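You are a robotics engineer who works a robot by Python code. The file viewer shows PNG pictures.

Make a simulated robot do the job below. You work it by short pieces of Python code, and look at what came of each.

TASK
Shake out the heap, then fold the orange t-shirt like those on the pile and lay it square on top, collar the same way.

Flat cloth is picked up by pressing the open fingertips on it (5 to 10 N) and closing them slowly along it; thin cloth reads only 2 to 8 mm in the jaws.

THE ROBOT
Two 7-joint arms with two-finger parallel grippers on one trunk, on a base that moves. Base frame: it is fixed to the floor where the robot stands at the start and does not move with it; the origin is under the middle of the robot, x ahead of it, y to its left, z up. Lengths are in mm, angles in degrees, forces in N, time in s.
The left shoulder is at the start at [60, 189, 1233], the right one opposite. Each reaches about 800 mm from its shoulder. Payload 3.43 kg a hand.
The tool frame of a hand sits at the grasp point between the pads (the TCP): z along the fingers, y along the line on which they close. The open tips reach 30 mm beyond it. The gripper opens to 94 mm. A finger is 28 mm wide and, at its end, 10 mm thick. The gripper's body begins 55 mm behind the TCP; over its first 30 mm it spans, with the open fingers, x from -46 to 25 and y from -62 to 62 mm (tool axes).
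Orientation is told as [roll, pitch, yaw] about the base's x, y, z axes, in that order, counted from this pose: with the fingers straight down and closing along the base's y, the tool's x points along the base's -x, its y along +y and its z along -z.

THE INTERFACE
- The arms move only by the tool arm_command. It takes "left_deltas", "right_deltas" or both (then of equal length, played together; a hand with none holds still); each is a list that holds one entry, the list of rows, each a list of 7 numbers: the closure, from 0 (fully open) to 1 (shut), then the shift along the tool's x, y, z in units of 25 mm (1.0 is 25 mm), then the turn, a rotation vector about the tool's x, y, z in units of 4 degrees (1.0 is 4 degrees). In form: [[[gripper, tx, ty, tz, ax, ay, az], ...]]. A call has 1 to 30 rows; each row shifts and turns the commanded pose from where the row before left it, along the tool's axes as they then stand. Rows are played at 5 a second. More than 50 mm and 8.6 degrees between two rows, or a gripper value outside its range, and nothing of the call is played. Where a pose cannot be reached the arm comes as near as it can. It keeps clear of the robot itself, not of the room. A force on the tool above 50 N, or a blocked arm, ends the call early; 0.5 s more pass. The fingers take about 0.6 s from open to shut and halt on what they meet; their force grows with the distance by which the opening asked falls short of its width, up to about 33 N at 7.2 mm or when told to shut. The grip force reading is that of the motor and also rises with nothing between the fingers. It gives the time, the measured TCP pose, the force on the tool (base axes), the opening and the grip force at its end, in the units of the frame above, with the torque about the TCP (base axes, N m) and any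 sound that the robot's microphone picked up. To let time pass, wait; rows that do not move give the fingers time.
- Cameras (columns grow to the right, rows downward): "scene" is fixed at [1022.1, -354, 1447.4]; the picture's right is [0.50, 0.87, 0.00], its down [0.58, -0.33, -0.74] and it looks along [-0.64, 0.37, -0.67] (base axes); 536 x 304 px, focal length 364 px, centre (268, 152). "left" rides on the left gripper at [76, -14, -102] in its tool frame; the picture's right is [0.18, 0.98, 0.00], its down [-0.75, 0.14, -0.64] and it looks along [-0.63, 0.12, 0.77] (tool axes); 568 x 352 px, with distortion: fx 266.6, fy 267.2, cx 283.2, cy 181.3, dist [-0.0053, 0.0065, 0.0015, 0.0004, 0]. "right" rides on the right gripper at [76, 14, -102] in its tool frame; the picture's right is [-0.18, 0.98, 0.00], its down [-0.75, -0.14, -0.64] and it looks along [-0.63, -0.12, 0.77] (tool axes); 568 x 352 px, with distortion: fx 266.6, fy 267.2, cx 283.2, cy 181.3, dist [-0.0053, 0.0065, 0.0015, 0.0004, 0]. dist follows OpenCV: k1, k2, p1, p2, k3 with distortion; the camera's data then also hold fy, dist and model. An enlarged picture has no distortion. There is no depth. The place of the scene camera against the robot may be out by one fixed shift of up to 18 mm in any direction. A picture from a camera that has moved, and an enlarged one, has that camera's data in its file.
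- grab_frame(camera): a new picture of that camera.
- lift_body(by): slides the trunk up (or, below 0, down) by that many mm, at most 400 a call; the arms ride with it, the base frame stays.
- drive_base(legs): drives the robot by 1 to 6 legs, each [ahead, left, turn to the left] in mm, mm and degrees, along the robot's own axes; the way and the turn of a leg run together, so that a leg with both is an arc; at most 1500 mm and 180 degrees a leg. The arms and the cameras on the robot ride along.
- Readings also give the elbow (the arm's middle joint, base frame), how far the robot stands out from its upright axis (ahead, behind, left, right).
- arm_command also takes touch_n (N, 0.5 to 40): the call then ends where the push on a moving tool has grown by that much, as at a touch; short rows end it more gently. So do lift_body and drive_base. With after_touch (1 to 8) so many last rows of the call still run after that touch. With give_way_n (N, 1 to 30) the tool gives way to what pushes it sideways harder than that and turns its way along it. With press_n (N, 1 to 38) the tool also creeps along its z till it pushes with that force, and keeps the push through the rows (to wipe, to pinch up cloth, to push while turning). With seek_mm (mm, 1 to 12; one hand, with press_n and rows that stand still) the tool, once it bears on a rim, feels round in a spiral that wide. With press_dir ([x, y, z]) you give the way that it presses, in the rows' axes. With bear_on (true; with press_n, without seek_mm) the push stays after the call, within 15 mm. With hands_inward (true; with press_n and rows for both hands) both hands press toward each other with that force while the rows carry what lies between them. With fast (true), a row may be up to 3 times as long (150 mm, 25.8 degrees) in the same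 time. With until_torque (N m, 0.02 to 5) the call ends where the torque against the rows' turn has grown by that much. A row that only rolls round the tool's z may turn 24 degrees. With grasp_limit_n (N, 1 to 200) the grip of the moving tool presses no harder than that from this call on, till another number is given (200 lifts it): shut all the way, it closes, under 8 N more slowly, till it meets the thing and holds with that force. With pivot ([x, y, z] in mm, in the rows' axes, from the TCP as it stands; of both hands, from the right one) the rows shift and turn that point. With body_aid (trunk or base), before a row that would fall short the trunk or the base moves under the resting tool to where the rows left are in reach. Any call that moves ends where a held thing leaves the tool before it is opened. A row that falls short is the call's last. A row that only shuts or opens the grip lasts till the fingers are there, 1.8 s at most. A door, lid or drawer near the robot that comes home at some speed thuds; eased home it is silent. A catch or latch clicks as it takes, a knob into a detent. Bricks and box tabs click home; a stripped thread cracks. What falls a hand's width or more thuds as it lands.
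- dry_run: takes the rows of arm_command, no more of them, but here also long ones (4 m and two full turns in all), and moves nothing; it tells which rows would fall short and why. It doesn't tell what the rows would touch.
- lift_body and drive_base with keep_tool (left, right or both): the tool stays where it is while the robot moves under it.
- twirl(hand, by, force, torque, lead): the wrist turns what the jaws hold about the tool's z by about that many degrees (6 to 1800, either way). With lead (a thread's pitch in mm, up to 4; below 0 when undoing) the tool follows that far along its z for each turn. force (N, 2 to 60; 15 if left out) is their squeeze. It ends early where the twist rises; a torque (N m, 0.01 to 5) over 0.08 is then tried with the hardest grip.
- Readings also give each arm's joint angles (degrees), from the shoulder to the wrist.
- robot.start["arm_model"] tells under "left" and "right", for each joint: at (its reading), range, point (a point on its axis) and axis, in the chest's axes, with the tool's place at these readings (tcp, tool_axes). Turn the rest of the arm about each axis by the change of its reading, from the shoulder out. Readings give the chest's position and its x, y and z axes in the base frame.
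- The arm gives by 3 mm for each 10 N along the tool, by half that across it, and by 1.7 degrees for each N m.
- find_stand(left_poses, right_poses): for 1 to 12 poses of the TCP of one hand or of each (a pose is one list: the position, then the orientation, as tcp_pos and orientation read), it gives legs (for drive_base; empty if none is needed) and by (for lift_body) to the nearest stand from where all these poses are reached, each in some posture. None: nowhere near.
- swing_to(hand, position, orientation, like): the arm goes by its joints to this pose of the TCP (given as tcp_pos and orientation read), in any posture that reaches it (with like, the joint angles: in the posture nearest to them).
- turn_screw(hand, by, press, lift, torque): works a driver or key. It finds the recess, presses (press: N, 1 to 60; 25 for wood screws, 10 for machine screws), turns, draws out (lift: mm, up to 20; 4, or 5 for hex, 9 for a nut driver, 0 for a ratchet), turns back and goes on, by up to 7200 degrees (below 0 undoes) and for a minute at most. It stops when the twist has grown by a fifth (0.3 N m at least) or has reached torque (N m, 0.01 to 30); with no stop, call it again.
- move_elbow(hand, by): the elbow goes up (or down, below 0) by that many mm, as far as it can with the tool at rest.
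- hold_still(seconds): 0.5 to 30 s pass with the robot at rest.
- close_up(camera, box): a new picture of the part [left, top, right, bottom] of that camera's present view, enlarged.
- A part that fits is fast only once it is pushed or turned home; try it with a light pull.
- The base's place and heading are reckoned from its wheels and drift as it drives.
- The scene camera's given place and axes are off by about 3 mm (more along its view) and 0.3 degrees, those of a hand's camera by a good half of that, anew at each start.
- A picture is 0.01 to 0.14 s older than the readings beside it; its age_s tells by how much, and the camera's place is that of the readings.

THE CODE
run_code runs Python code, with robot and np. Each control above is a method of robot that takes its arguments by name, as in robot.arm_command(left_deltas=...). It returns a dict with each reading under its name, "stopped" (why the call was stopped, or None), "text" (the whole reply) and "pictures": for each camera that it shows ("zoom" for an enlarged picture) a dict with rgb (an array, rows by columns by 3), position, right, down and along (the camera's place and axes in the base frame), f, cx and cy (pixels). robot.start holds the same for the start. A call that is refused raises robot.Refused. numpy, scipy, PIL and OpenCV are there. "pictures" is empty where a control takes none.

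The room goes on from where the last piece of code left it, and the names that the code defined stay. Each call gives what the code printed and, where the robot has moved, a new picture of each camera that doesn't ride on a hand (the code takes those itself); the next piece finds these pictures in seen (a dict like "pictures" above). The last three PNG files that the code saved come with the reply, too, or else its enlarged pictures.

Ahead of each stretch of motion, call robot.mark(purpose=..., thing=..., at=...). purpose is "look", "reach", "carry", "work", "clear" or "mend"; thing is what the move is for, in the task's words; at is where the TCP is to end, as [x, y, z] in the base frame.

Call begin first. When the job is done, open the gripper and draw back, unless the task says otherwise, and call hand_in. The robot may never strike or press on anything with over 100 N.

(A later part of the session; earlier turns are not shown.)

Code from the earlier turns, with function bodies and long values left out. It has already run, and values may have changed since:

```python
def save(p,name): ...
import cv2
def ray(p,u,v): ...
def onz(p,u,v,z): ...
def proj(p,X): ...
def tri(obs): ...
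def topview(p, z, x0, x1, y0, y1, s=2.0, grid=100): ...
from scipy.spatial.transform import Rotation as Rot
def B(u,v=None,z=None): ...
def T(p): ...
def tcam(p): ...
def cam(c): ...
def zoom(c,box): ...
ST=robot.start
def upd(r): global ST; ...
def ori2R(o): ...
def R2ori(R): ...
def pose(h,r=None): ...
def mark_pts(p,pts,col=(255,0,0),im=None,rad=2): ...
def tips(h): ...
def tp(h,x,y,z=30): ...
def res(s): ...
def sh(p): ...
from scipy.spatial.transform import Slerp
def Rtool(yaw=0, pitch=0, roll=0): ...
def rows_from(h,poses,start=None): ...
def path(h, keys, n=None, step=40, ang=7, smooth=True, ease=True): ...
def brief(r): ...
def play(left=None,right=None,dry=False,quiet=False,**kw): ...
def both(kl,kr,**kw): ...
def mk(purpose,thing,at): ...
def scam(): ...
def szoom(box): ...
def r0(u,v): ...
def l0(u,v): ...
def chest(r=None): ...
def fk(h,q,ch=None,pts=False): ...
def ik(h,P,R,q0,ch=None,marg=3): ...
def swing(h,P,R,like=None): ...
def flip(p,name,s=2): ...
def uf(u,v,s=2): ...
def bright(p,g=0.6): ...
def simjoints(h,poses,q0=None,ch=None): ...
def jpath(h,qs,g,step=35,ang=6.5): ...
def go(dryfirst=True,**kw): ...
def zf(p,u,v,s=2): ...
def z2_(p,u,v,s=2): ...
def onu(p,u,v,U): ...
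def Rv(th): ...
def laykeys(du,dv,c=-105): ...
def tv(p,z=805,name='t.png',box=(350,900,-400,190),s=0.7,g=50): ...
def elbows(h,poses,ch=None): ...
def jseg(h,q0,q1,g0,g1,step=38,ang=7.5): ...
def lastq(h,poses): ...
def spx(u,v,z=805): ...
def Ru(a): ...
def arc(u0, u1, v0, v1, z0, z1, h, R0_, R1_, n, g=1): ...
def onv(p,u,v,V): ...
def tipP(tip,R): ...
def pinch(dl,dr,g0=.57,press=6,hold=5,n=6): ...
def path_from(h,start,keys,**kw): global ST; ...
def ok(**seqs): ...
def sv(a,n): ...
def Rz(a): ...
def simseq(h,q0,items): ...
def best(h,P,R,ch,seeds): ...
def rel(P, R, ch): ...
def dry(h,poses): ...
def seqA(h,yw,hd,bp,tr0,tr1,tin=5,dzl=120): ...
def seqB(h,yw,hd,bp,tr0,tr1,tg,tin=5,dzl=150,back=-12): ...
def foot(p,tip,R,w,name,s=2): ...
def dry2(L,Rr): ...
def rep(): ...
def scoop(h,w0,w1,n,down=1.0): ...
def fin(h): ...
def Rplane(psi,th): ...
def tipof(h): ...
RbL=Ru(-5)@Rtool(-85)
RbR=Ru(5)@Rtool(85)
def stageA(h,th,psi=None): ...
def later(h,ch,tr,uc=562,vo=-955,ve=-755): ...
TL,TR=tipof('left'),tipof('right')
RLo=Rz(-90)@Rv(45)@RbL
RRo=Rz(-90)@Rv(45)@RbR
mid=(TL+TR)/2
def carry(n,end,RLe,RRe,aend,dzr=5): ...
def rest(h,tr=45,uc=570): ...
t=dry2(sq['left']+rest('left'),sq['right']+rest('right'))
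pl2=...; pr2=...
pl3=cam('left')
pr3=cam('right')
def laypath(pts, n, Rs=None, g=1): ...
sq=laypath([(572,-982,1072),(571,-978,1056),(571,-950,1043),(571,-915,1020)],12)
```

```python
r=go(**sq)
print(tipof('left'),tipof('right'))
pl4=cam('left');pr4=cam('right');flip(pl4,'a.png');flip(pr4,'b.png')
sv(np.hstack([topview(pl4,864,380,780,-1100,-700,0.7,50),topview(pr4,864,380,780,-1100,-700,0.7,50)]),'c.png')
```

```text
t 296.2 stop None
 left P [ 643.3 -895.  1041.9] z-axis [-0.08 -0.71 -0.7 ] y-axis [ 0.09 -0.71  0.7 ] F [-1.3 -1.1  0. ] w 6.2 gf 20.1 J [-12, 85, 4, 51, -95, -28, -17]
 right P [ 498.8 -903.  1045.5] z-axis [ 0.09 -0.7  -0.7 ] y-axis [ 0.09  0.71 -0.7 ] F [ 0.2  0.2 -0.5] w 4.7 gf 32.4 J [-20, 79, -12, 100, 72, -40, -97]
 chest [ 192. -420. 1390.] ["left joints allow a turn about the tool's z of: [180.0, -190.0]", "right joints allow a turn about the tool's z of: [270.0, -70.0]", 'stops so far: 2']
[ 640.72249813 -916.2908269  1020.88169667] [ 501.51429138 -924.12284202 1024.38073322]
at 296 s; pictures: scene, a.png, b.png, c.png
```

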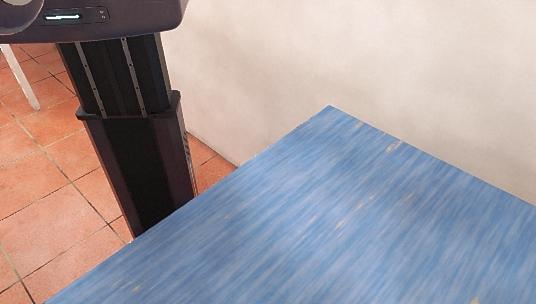

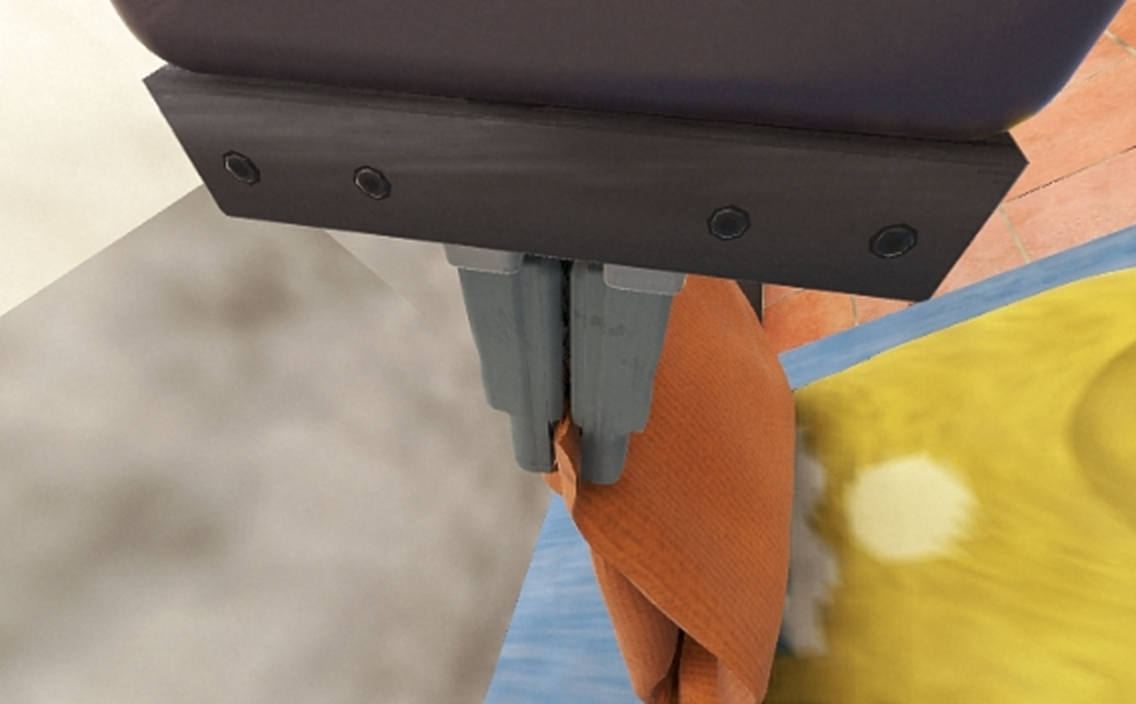

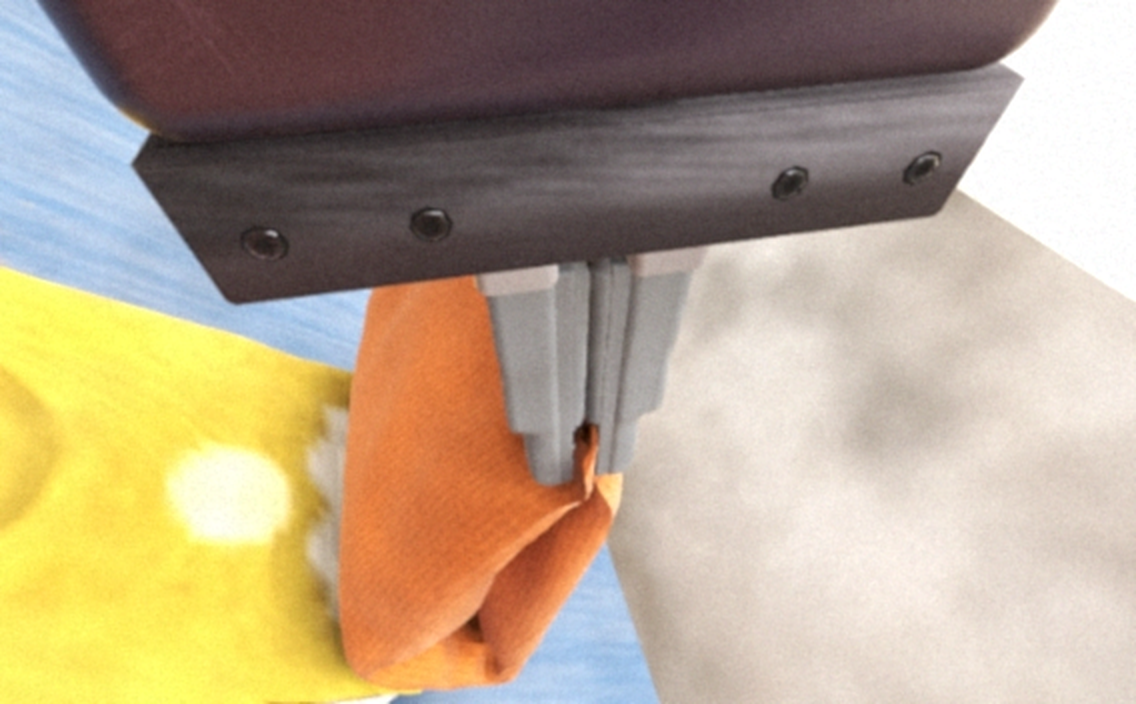

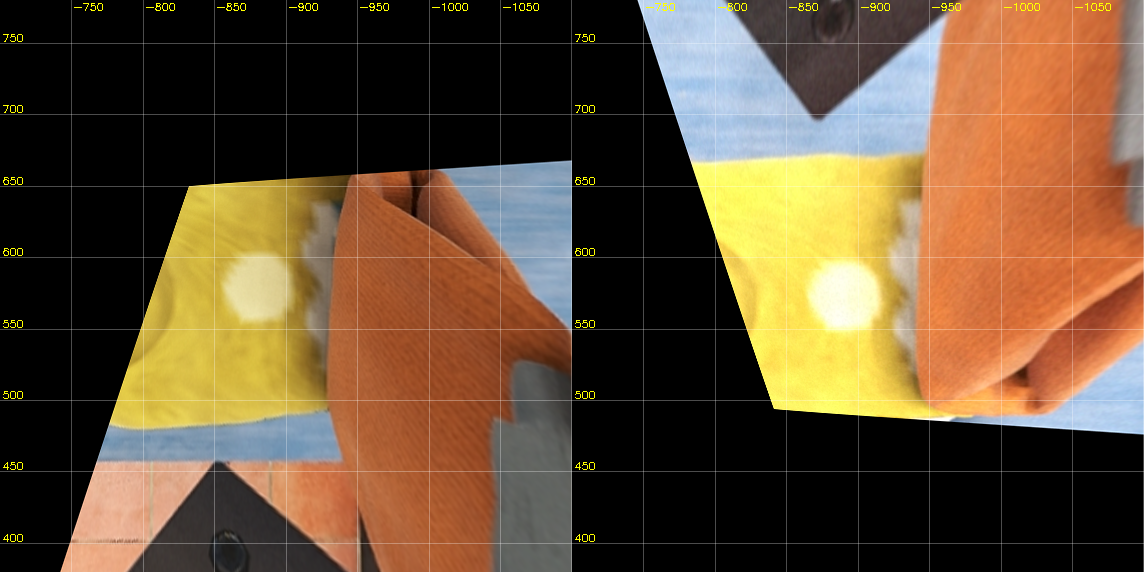

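```python
sq=laypath([(571,-872,985),(571,-828,942)],9)
r=go(**sq)
print(tipof('left'),tipof('right'))
pl5=cam('left');pr5=cam('right');flip(pl5,'a.png');flip(pr5,'b.png')
sv(np.hstack([topview(pl5,864,380,780,-1100,-700,0.7,50),topview(pr5,864,380,780,-1100,-700,0.7,50)]),'c.png')
```

```text
t 298.8 stop None
 left P [ 644.4 -805.6  962.6] z-axis [-0.09 -0.71 -0.7 ] y-axis [ 0.09 -0.71  0.7 ] F [-1.3 -1.2  0.2] w 6.2 gf 19.9 J [-5, 84, 19, 52, -76, -34, -45]
 right P [ 497.5 -816.   967.9] z-axis [ 0.09 -0.7  -0.7 ] y-axis [ 0.09  0.71 -0.7 ] F [ 0.6 -0.2 -0.2] w 4.7 gf 32.8 J [-32, 90, -8, 93, 77, -44, -88]
 chest [ 192. -419. 1390.] ["left joints allow a turn about the tool's z of: [160.0, -220.0]", "right joints allow a turn about the tool's z of: [260.0, -80.0]", 'stops so far: 2']
[ 641.5862802  -826.7731563   941.52204954] [ 500.01999975 -837.09570263  946.77154888]
at 299 s; pictures: scene, a.png, b.png, c.png
```

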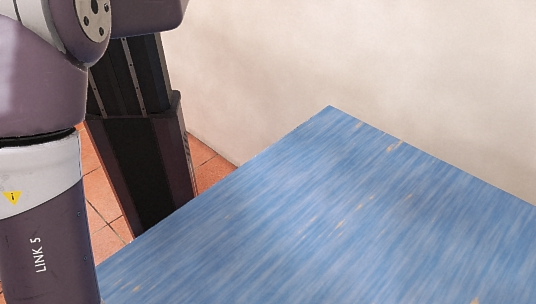

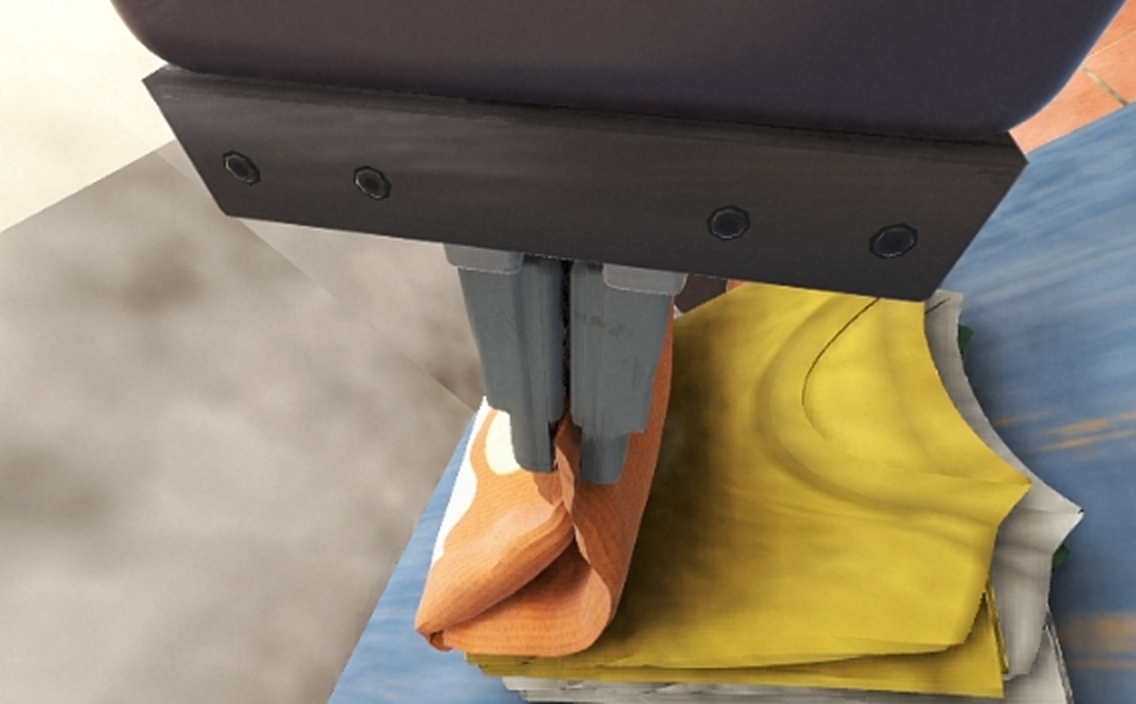

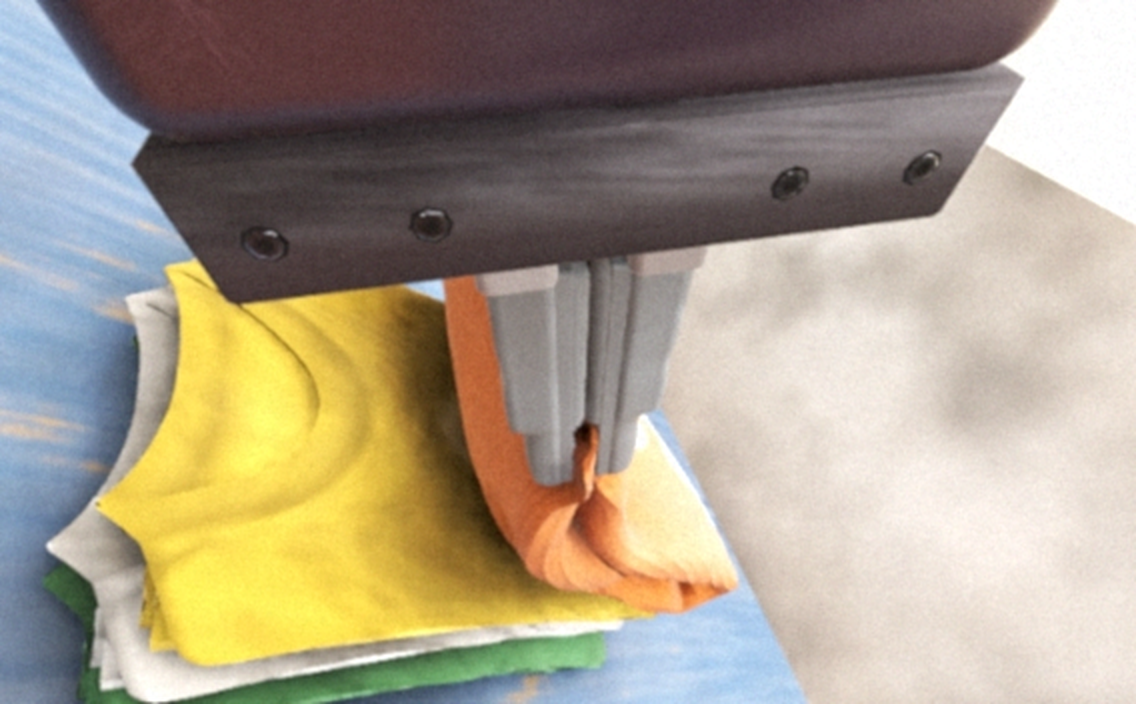

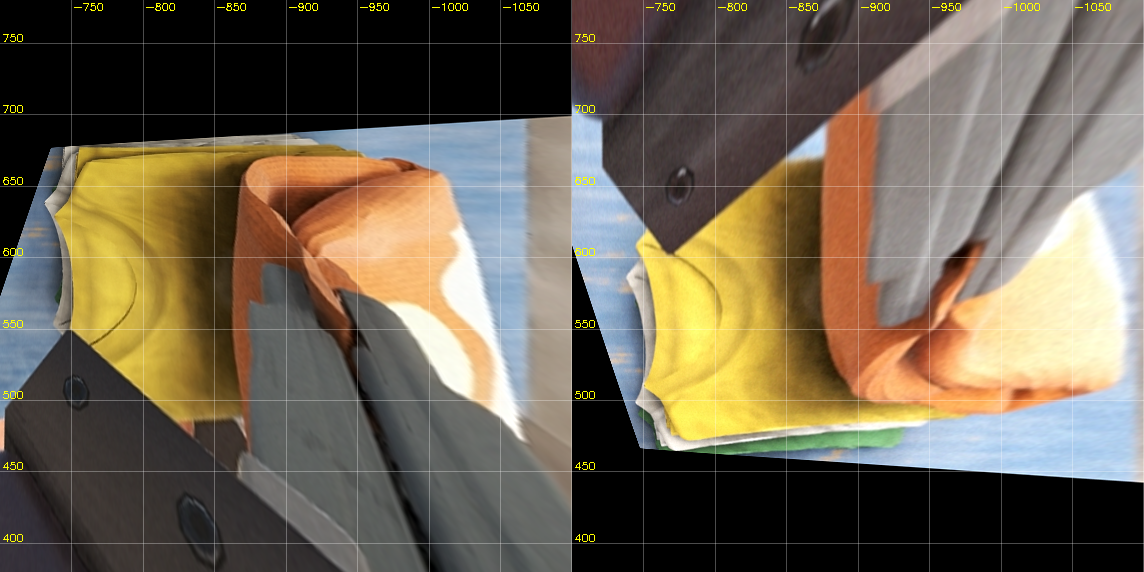

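```python
sq=laypath([(571,-799,905),(571,-784,878)],7)
r=go(**sq)
print(tipof('left'),tipof('right'))
pl6=cam('left');pr6=cam('right');flip(pl6,'a.png');flip(pr6,'b.png')
sv(np.hstack([topview(pl6,864,380,780,-1100,-700,0.7,50),topview(pr6,864,380,780,-1100,-700,0.7,50)]),'c.png')
print(pl6['position'],pr6['position'])
```

```text
t 301.3 stop None
 left P [ 643.2 -763.1  899.7] z-axis [-0.09 -0.7  -0.71] y-axis [ 0.08 -0.71  0.7 ] F [-1.6 -1.7  0. ] w 6.2 gf 19.7 J [-1, 93, 20, 46, -75, -36, -51]
 right P [ 498.7 -771.9  904.8] z-axis [ 0.09 -0.7  -0.7 ] y-axis [ 0.09  0.71 -0.7 ] F [ 0.2 -0.5 -0.1] w 4.7 gf 33.1 J [-39, 101, -8, 80, 85, -44, -89]
 chest [ 192. -419. 1390.] ["left joints allow a turn about the tool's z of: [150.0, -230.0]", "right joints allow a turn about the tool's z of: [260.0, -80.0]", 'stops so far: 2']
[ 640.58816089 -784.11569043  878.49843865] [ 501.34030138 -793.06676735  883.67610888]
[ 726.65717904 -680.76298677  951.6       ] [ 415.28488712 -690.33930247  959.        ]
at 302 s; pictures: scene, a.png, b.png, c.png
```

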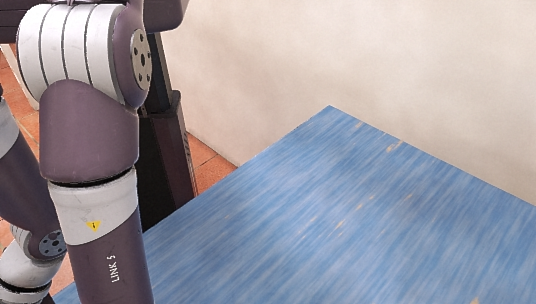

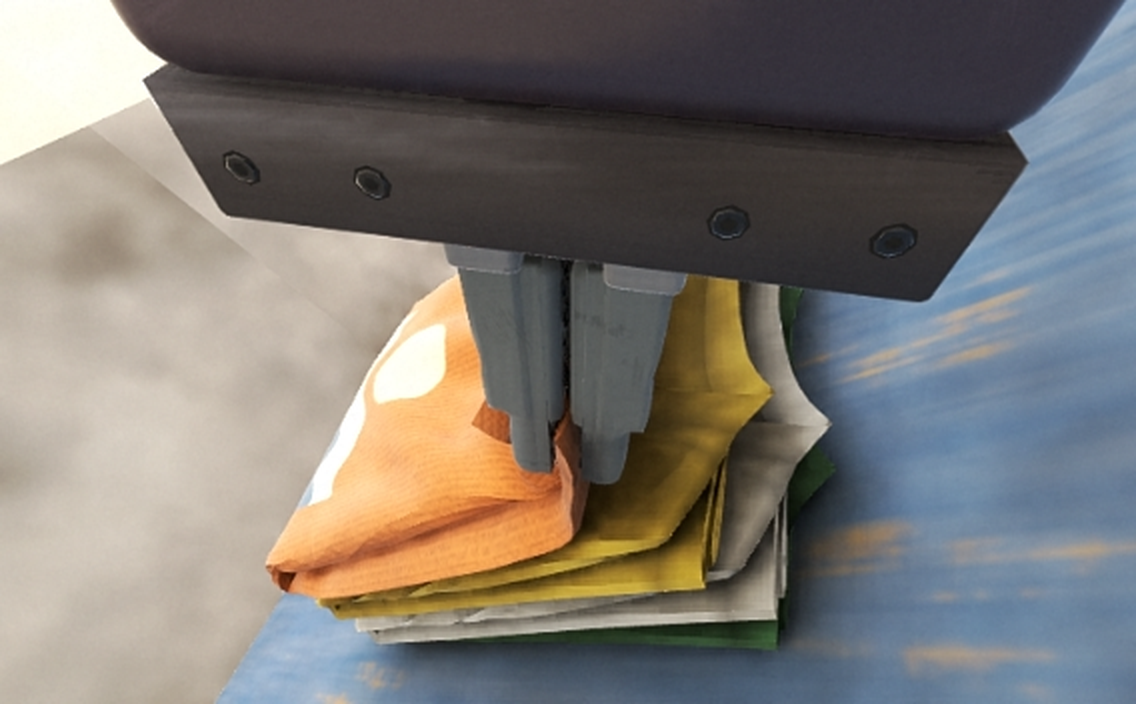

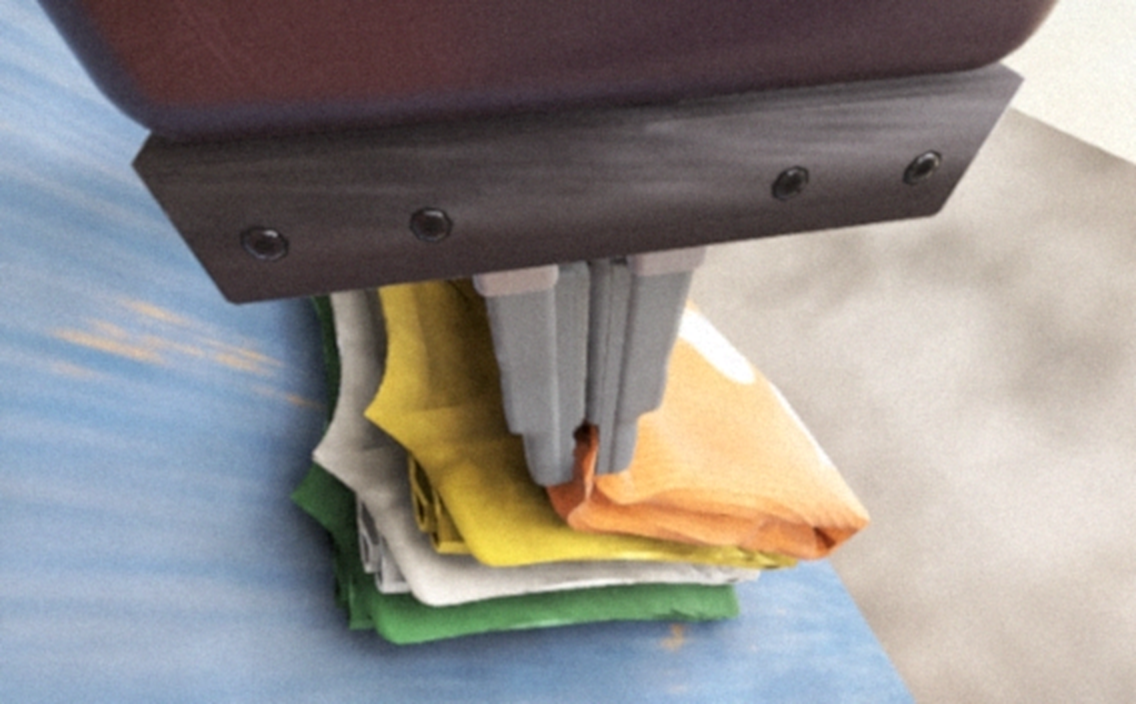

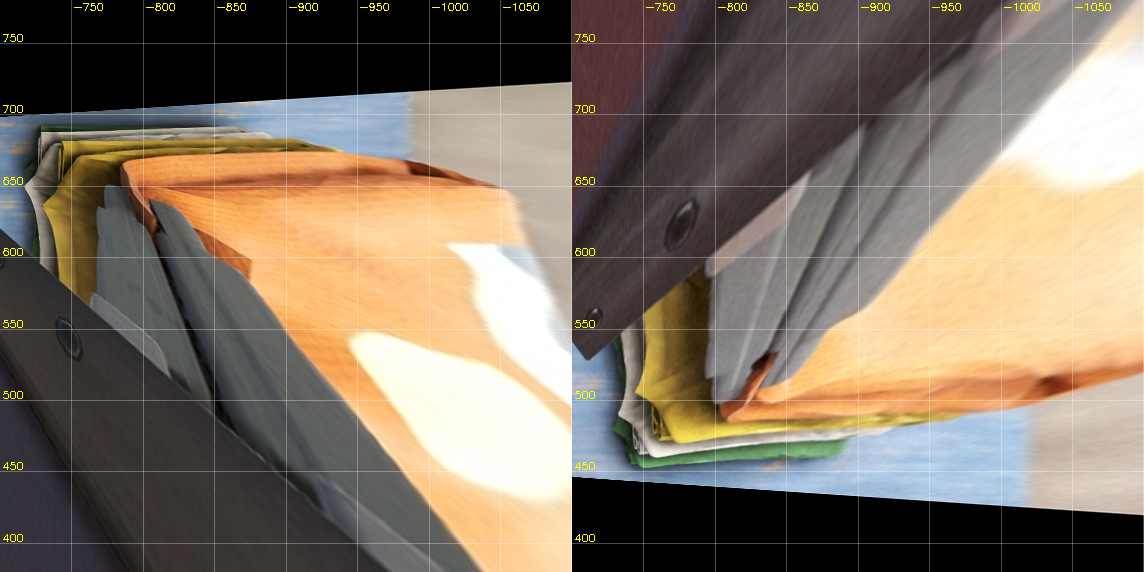

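```python
def sideview(p,U,v0,v1,z0,z1,s=0.4,grid=20):
    vs=np.arange(v1,v0,-s);zs=np.arange(z1,z0,-s);Z,V=np.meshgrid(zs,vs,indexing='ij')
    P=np.stack([np.full(Z.size,U),V.ravel(),Z.ravel()],-1);uv,d=proj(p,P);uv[d<=1]=-10
    m=uv.reshape(Z.shape+(2,)).astype(np.float32);im=np.ascontiguousarray(cv2.remap(p['rgb'],m[...,0],m[...,1],cv2.INTER_CUBIC))
    ov=im.copy()
    for z in np.arange(np.ceil(z0/grid)*grid,z1,grid):
        r=int((z1-z)/s);cv2.line(ov,(0,r),(im.shape[1],r),(255,255,255),1);cv2.putText(im,str(int(z)),(2,r-2),0,.35,(255,0,0),1)
    for v in np.arange(np.ceil(v0/grid)*grid,v1,grid):
        c=int((v1-v)/s);cv2.line(ov,(c,0),(c,im.shape[0]),(255,255,255),1);cv2.putText(im,str(int(v)),(c+2,10),0,.35,(255,0,0),1)
    return cv2.addWeighted(ov,.25,im,.75,0)
zl=zoom('left',(140,10,450,200));zr=zoom('right',(120,10,440,200))
flip(zl,'a.png');flip(zr,'b.png')
sv(np.vstack([sideview(zl,671,-1040,-700,790,920,.33),sideview(zr,490,-1040,-700,790,920,.33)]),'c.png')
print('yellow far fold',tri([zf(pl5,468,656),zf(pl6,318,600)]));print('yellow near fold',tri([zf(pr5,655,615),zf(pr6,797,566)]))
print('green near fold',tri([zf(pr5,605,663),zf(pr6,738,615)]))
print('yellow far neck',tri([zf(pl5,1030,485),zf(pl6,772,392)]));print('yellow near neck',tri([zf(pr5,97,503),zf(pr6,364,413)]))
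print('grey far neck',tri([zf(pl5,1083,513),zf(pl6,831,425)]));print('grey near neck',tri([zf(pr5,48,546),zf(pr6,313,457)]))
```

```text
yellow far fold (array([ 668.06400209, -967.44240827,  853.44490235]), [0.16748598857000233, 0.1674859885699272])
yellow near fold (array([ 490.8228575 , -983.0695009 ,  859.12885881]), [0.40901420892524554, 0.4090142089251495])
green near fold (array([ 485.85353839, -989.58887985,  813.78116242]), [0.023563083355212545, 0.023563083355128345])
yellow far neck (array([ 617.33343432, -739.88378791,  845.38101659]), [0.33633618691384065, 0.336336186913783])
yellow near neck (array([ 519.06350941, -751.5853713 ,  850.22704482]), [0.06079352829910139, 0.06079352829923892])
grey far neck (array([ 615.0050993 , -733.00256583,  823.72995387]), [0.06684048843104277, 0.06684048843100363])
grey near neck (array([ 516.05694553, -746.68792205,  830.769187  ]), [0.042513785947065494, 0.04251378594712654])
at 302 s; pictures: a.png, b.png, c.png
```

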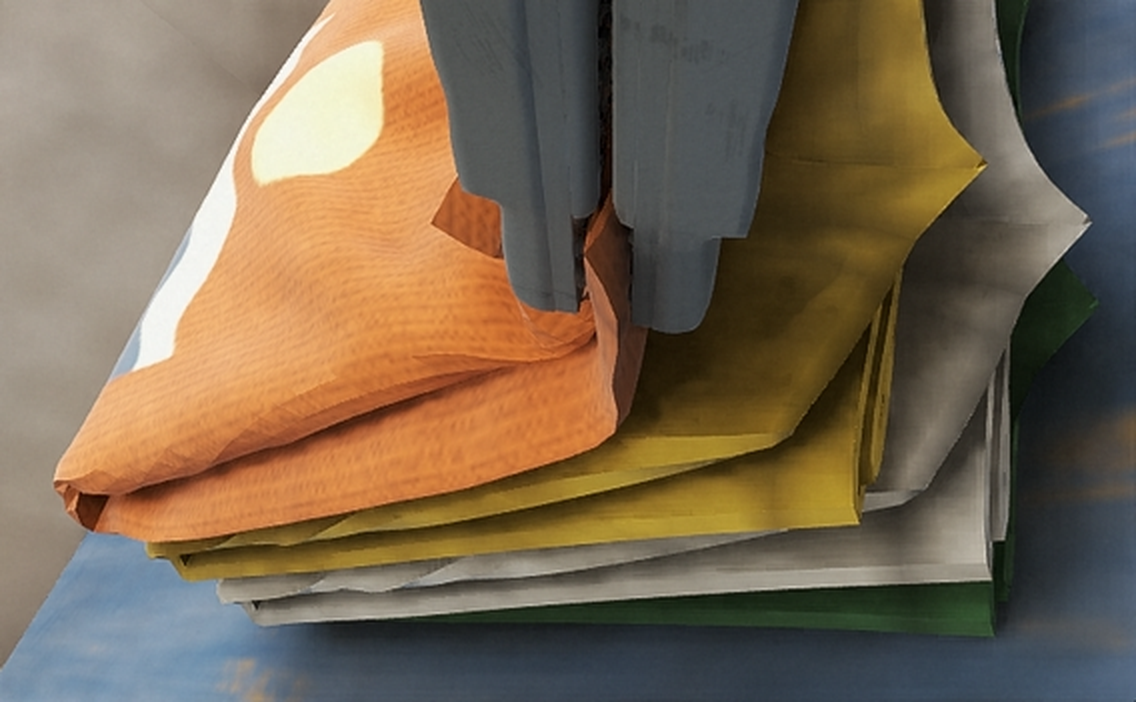

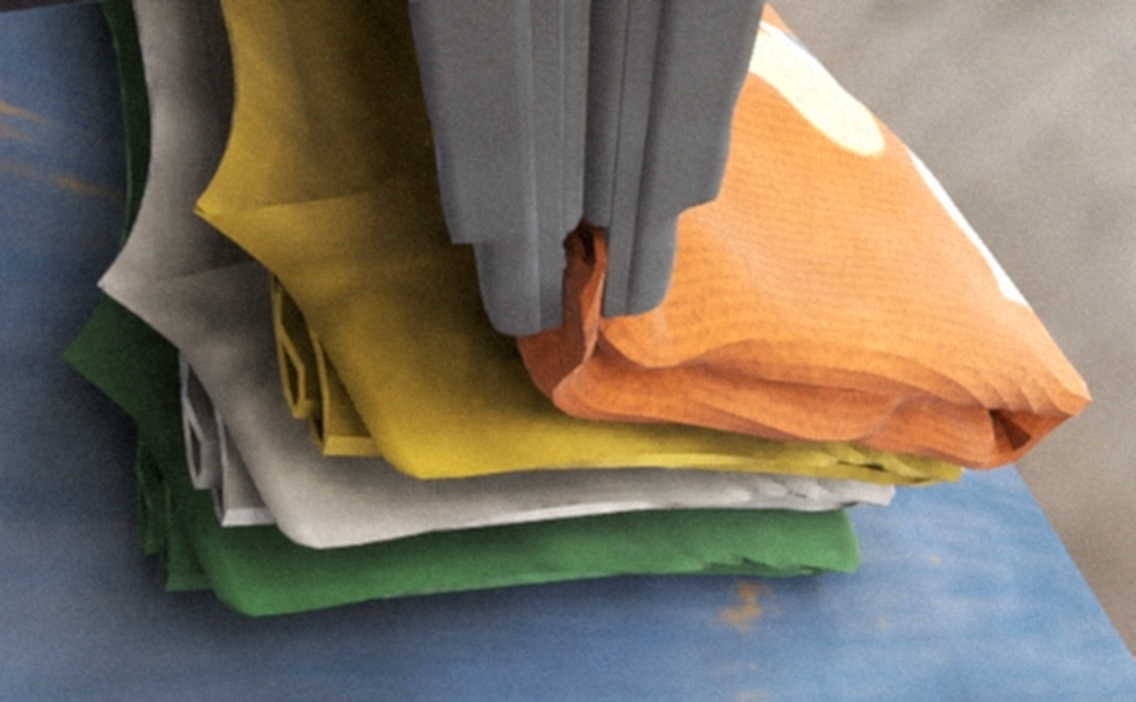

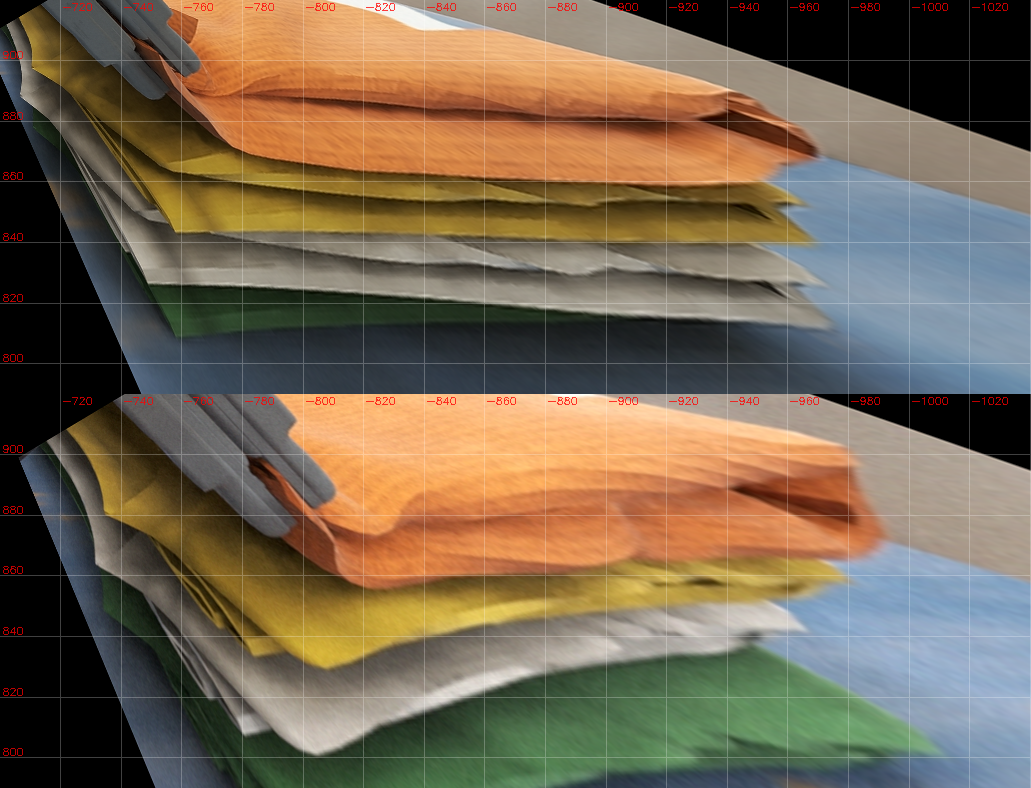

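```python
mk('clear','orange t-shirt, on the pile',tipP((641,-690,950),RLo))
def opening(h,w1,n,lowmove):
    P,R=pose(h);e=R[:,1]*np.sign(R[2,1]);w0=ST[h+'_grip_width'];out=[]
    for t in np.linspace(0,1,n+1)[1:]:
        D=(w1-w0)*t;out.append((P+e*(D/2-lowmove*t),R,1-(w0+D)/94))
    return out+[out[-1]]
r=go(left=opening('left',30,4,8),right=opening('right',30,4,8))
print(tipof('left'),tipof('right'))
zl=zoom('left',(140,30,450,220));zr=zoom('right',(120,30,440,220));flip(zl,'a.png');flip(zr,'b.png')
```

```text
t 302.8 stop None
 left P [ 644.6 -766.   902.2] z-axis [-0.09 -0.7  -0.71] y-axis [ 0.09 -0.71  0.7 ] F [-0.8 -1.2  0.1] w 30.0 gf 0.0 J [-2, 93, 20, 46, -75, -35, -50]
 right P [ 497.8 -775.9  908. ] z-axis [ 0.08 -0.7  -0.71] y-axis [ 0.08  0.71 -0.7 ] F [-0.3  0.2 -0.4] w 29.6 gf 0.1 J [-38, 101, -8, 81, 84, -44, -89]
 chest [ 192. -419. 1390.] ["left joints allow a turn about the tool's z of: [150.0, -220.0]", "right joints allow a turn about the tool's z of: [260.0, -80.0]", 'stops so far: 2']
[ 641.88362607 -786.97357493  880.96656399] [ 500.30518737 -797.01467775  886.82601918]
at 303 s; pictures: scene, a.png, b.png
```

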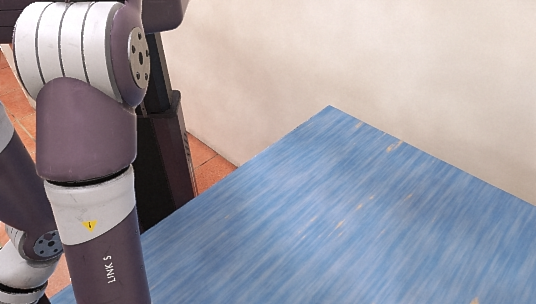

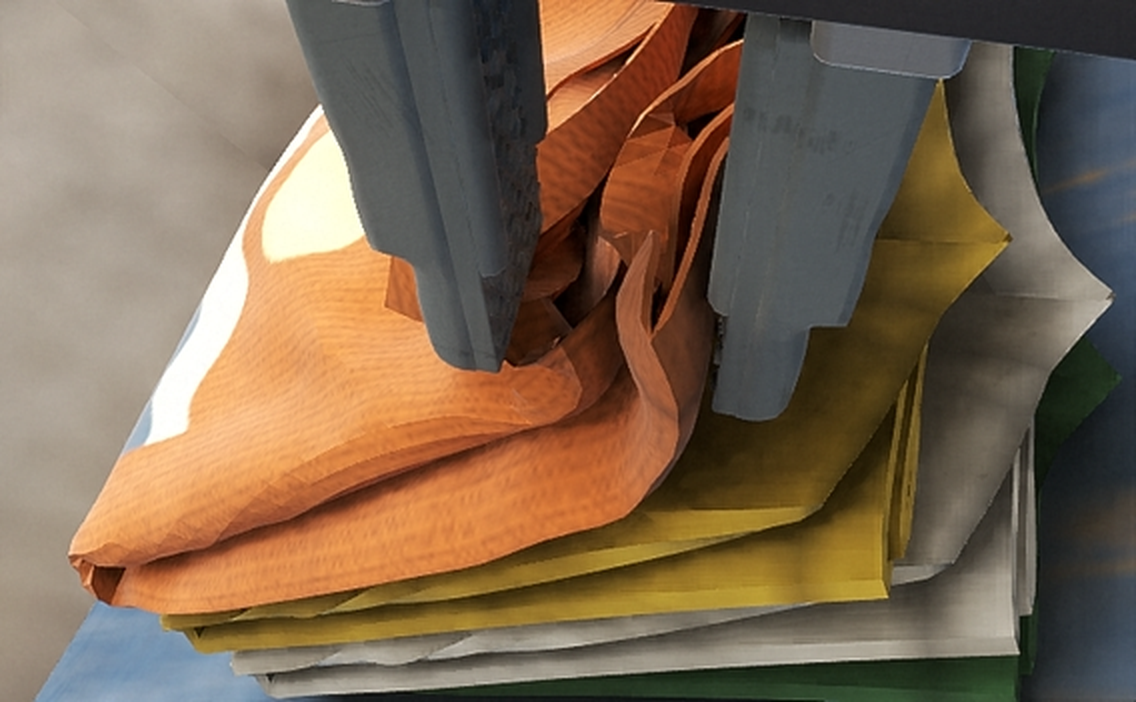

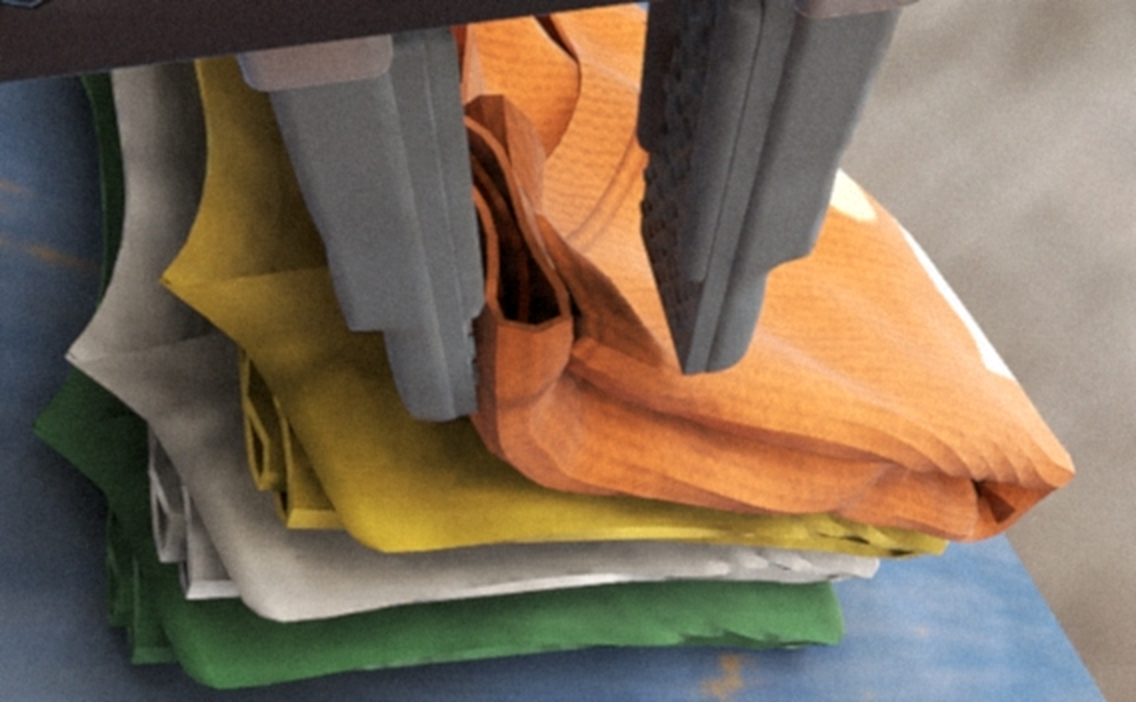

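```python
Pl,Rl=pose('left');Pr,Rq=pose('right')
r=go(left=path('left',[(Pl+[-3,26,-3],RLo,None)],n=6),right=path('right',[(Pr+[0,26,-1],RRo,None)],n=6))
print(tipof('left'),tipof('right'))
zl=zoom('left',(140,30,450,220));zr=zoom('right',(120,30,440,220));flip(zl,'a.png');flip(zr,'b.png')
```

```text
t 304.6 stop None
 left P [ 640.4 -739.7  899.6] z-axis [-0.08 -0.7  -0.7 ] y-axis [ 0.09 -0.71  0.7 ] F [-0.7 -1.3  0.4] w 30.0 gf 0.0 J [1, 89, 25, 48, -71, -37, -58]
 right P [ 498.3 -750.2  906.7] z-axis [ 0.09 -0.71 -0.7 ] y-axis [ 0.09  0.71 -0.7 ] F [ 0.1  0.2 -0.4] w 29.6 gf 0.1 J [-42, 101, -8, 80, 88, -45, -88]
 chest [ 192. -418. 1390.] ["left joints allow a turn about the tool's z of: [140.0, -230.0]", "right joints allow a turn about the tool's z of: [260.0, -80.0]", 'stops so far: 2']
[ 637.92153846 -760.8565414   878.46705325] [ 500.87647918 -771.45212332  885.68623289]
at 305 s; pictures: scene, a.png, b.png
```

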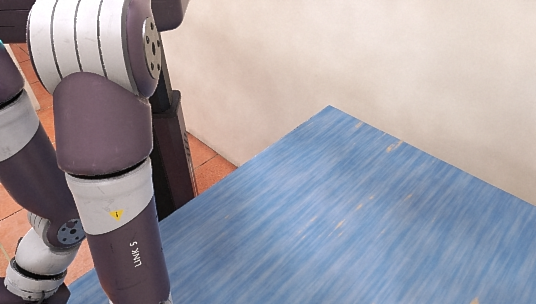

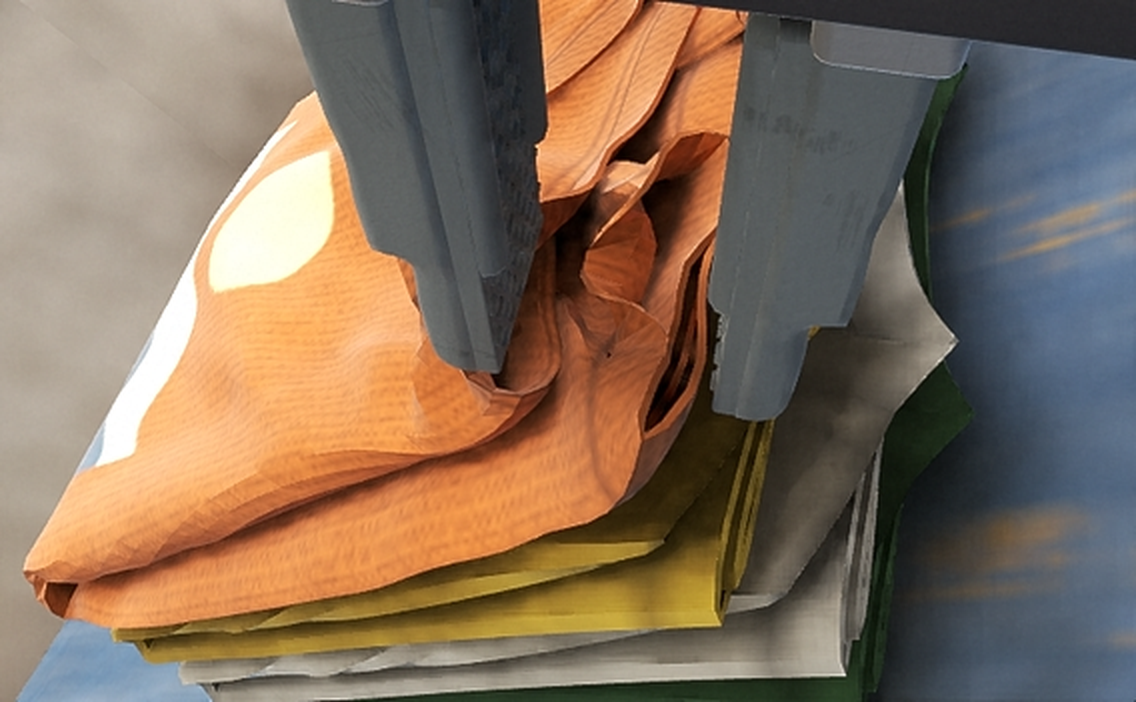

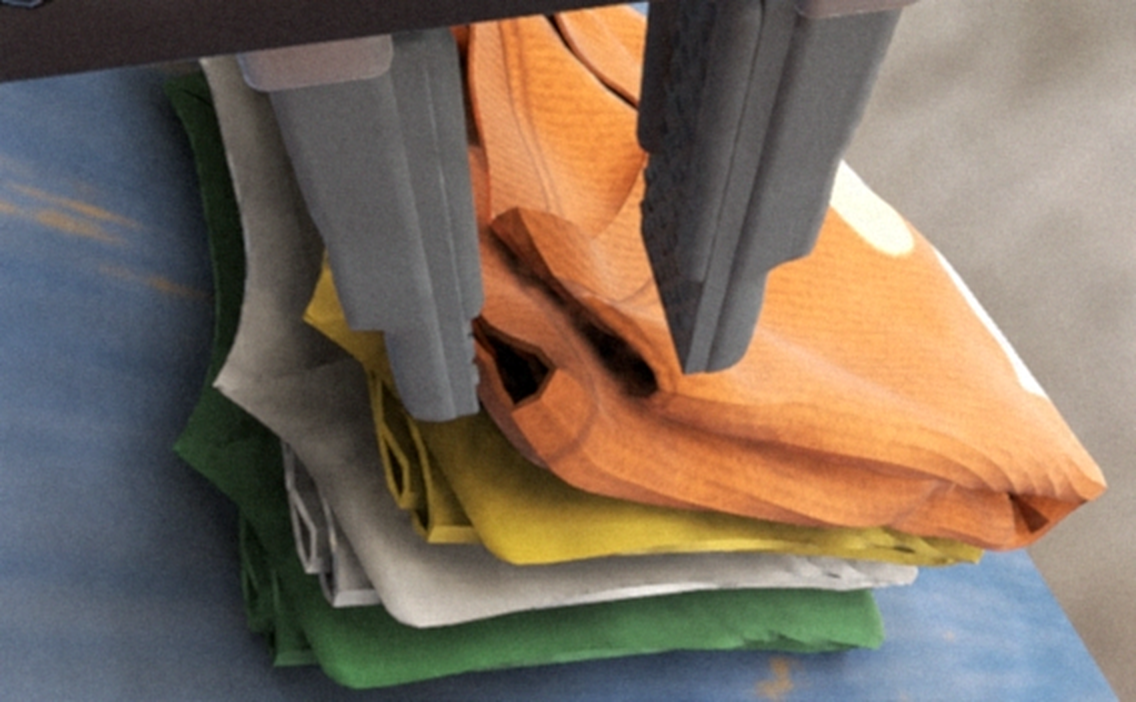

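```python
Pl,Rl=pose('left');Pr,Rq=pose('right')
r=go(left=path('left',[(Pl+[-3,36,-6],RLo,None)],n=7),right=path('right',[(Pr+[0,36,-3],RRo,None)],n=7))
print(tipof('left'),tipof('right'))
zl=zoom('left',(160,30,470,220));zr=zoom('right',(100,30,420,220));flip(zl,'a.png');flip(zr,'b.png')
```

```text
t 306.5 stop None
 left P [ 637.5 -703.4  893.4] z-axis [-0.08 -0.71 -0.7 ] y-axis [ 0.09 -0.71  0.7 ] F [-0.9 -1.2  0.4] w 30.0 gf 0.0 J [4, 87, 30, 51, -69, -40, -65]
 right P [ 498.1 -713.9  904. ] z-axis [ 0.09 -0.7  -0.7 ] y-axis [ 0.09  0.71 -0.7 ] F [-0.  -0.1 -0.1] w 29.6 gf 0.1 J [-48, 101, -7, 80, 93, -45, -88]
 chest [ 192. -418. 1390.] ["left joints allow a turn about the tool's z of: [130.0, -240.0]", "right joints allow a turn about the tool's z of: [260.0, -80.0]", 'stops so far: 2']
[ 635.05463216 -724.60653244  872.30371277] [ 500.84938108 -735.02047702  882.89017489]
at 306 s; pictures: scene, a.png, b.png
```

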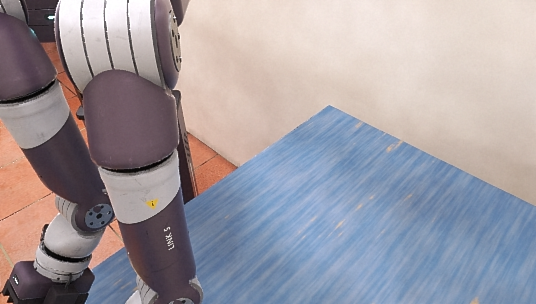

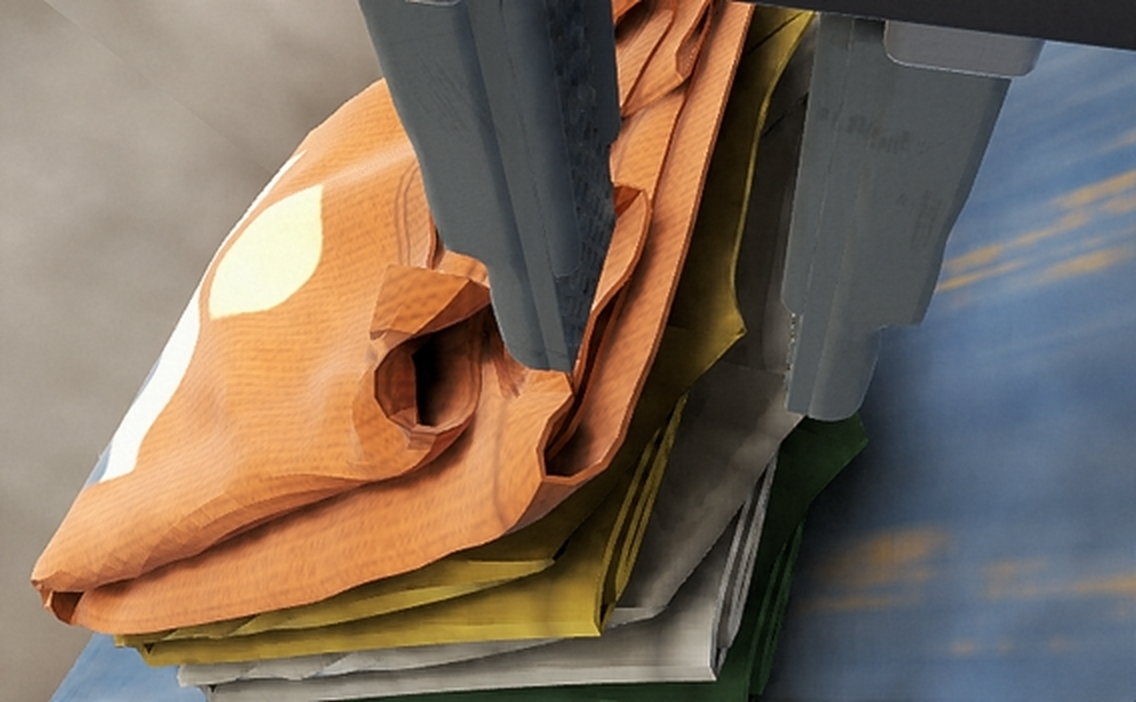

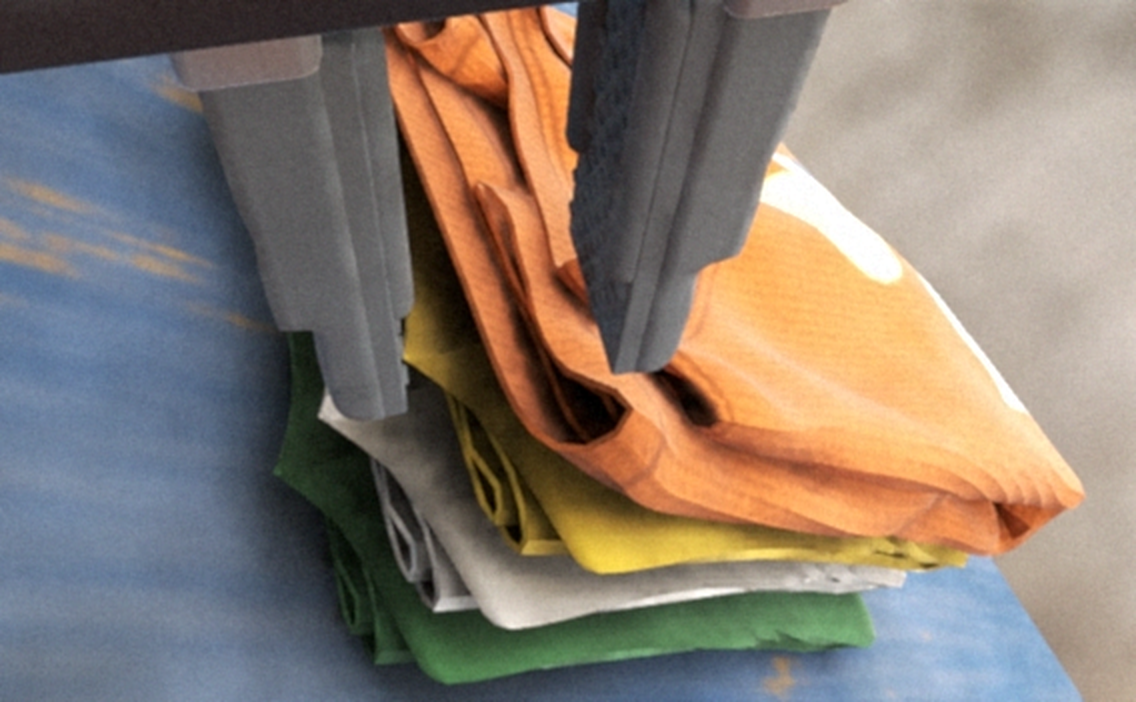

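```python
Pl,Rl=pose('left');Pr,Rq=pose('right')
sq=both([(Pl+[0,8,30],RLo,None),(Pl+[0,5,75],RLo,None)],[(Pr+[0,8,30],RRo,None),(Pr+[0,5,75],RRo,None)],step=18)
r=go(**sq)
print(tipof('left'),tipof('right'))
pl7=cam('left');pr7=cam('right')
zl7=zoom('left',(190,0,420,140));zr7=zoom('right',(150,0,380,140));flip(zl7,'a.png');flip(zr7,'b.png')
sv(np.hstack([topview(pl7,878,430,720,-1020,-690,0.55,50),topview(pr7,882,430,720,-1020,-690,0.55,50)]),'c.png')
```

```text
t 308.0 stop None
 left P [ 637.9 -699.5  968.6] z-axis [-0.09 -0.7  -0.71] y-axis [ 0.09 -0.71  0.69] F [-1.1 -0.9  0.2] w 30.0 gf 0.0 J [5, 68, 37, 65, -68, -40, -66]
 right P [ 498.4 -709.2  979.2] z-axis [ 0.08 -0.7  -0.71] y-axis [ 0.08  0.71 -0.7 ] F [ 0.3  0.2 -0.2] w 29.6 gf 0.1 J [-48, 86, -5, 94, 92, -45, -87]
 chest [ 192. -418. 1390.] ["left joints allow a turn about the tool's z of: [140.0, -240.0]", "right joints allow a turn about the tool's z of: [260.0, -80.0]", 'stops so far: 2']
[ 635.14426452 -720.43958484  947.33483453] [ 500.88015776 -730.21824068  957.98509888]
at 308 s; pictures: scene, a.png, b.png, c.png
```

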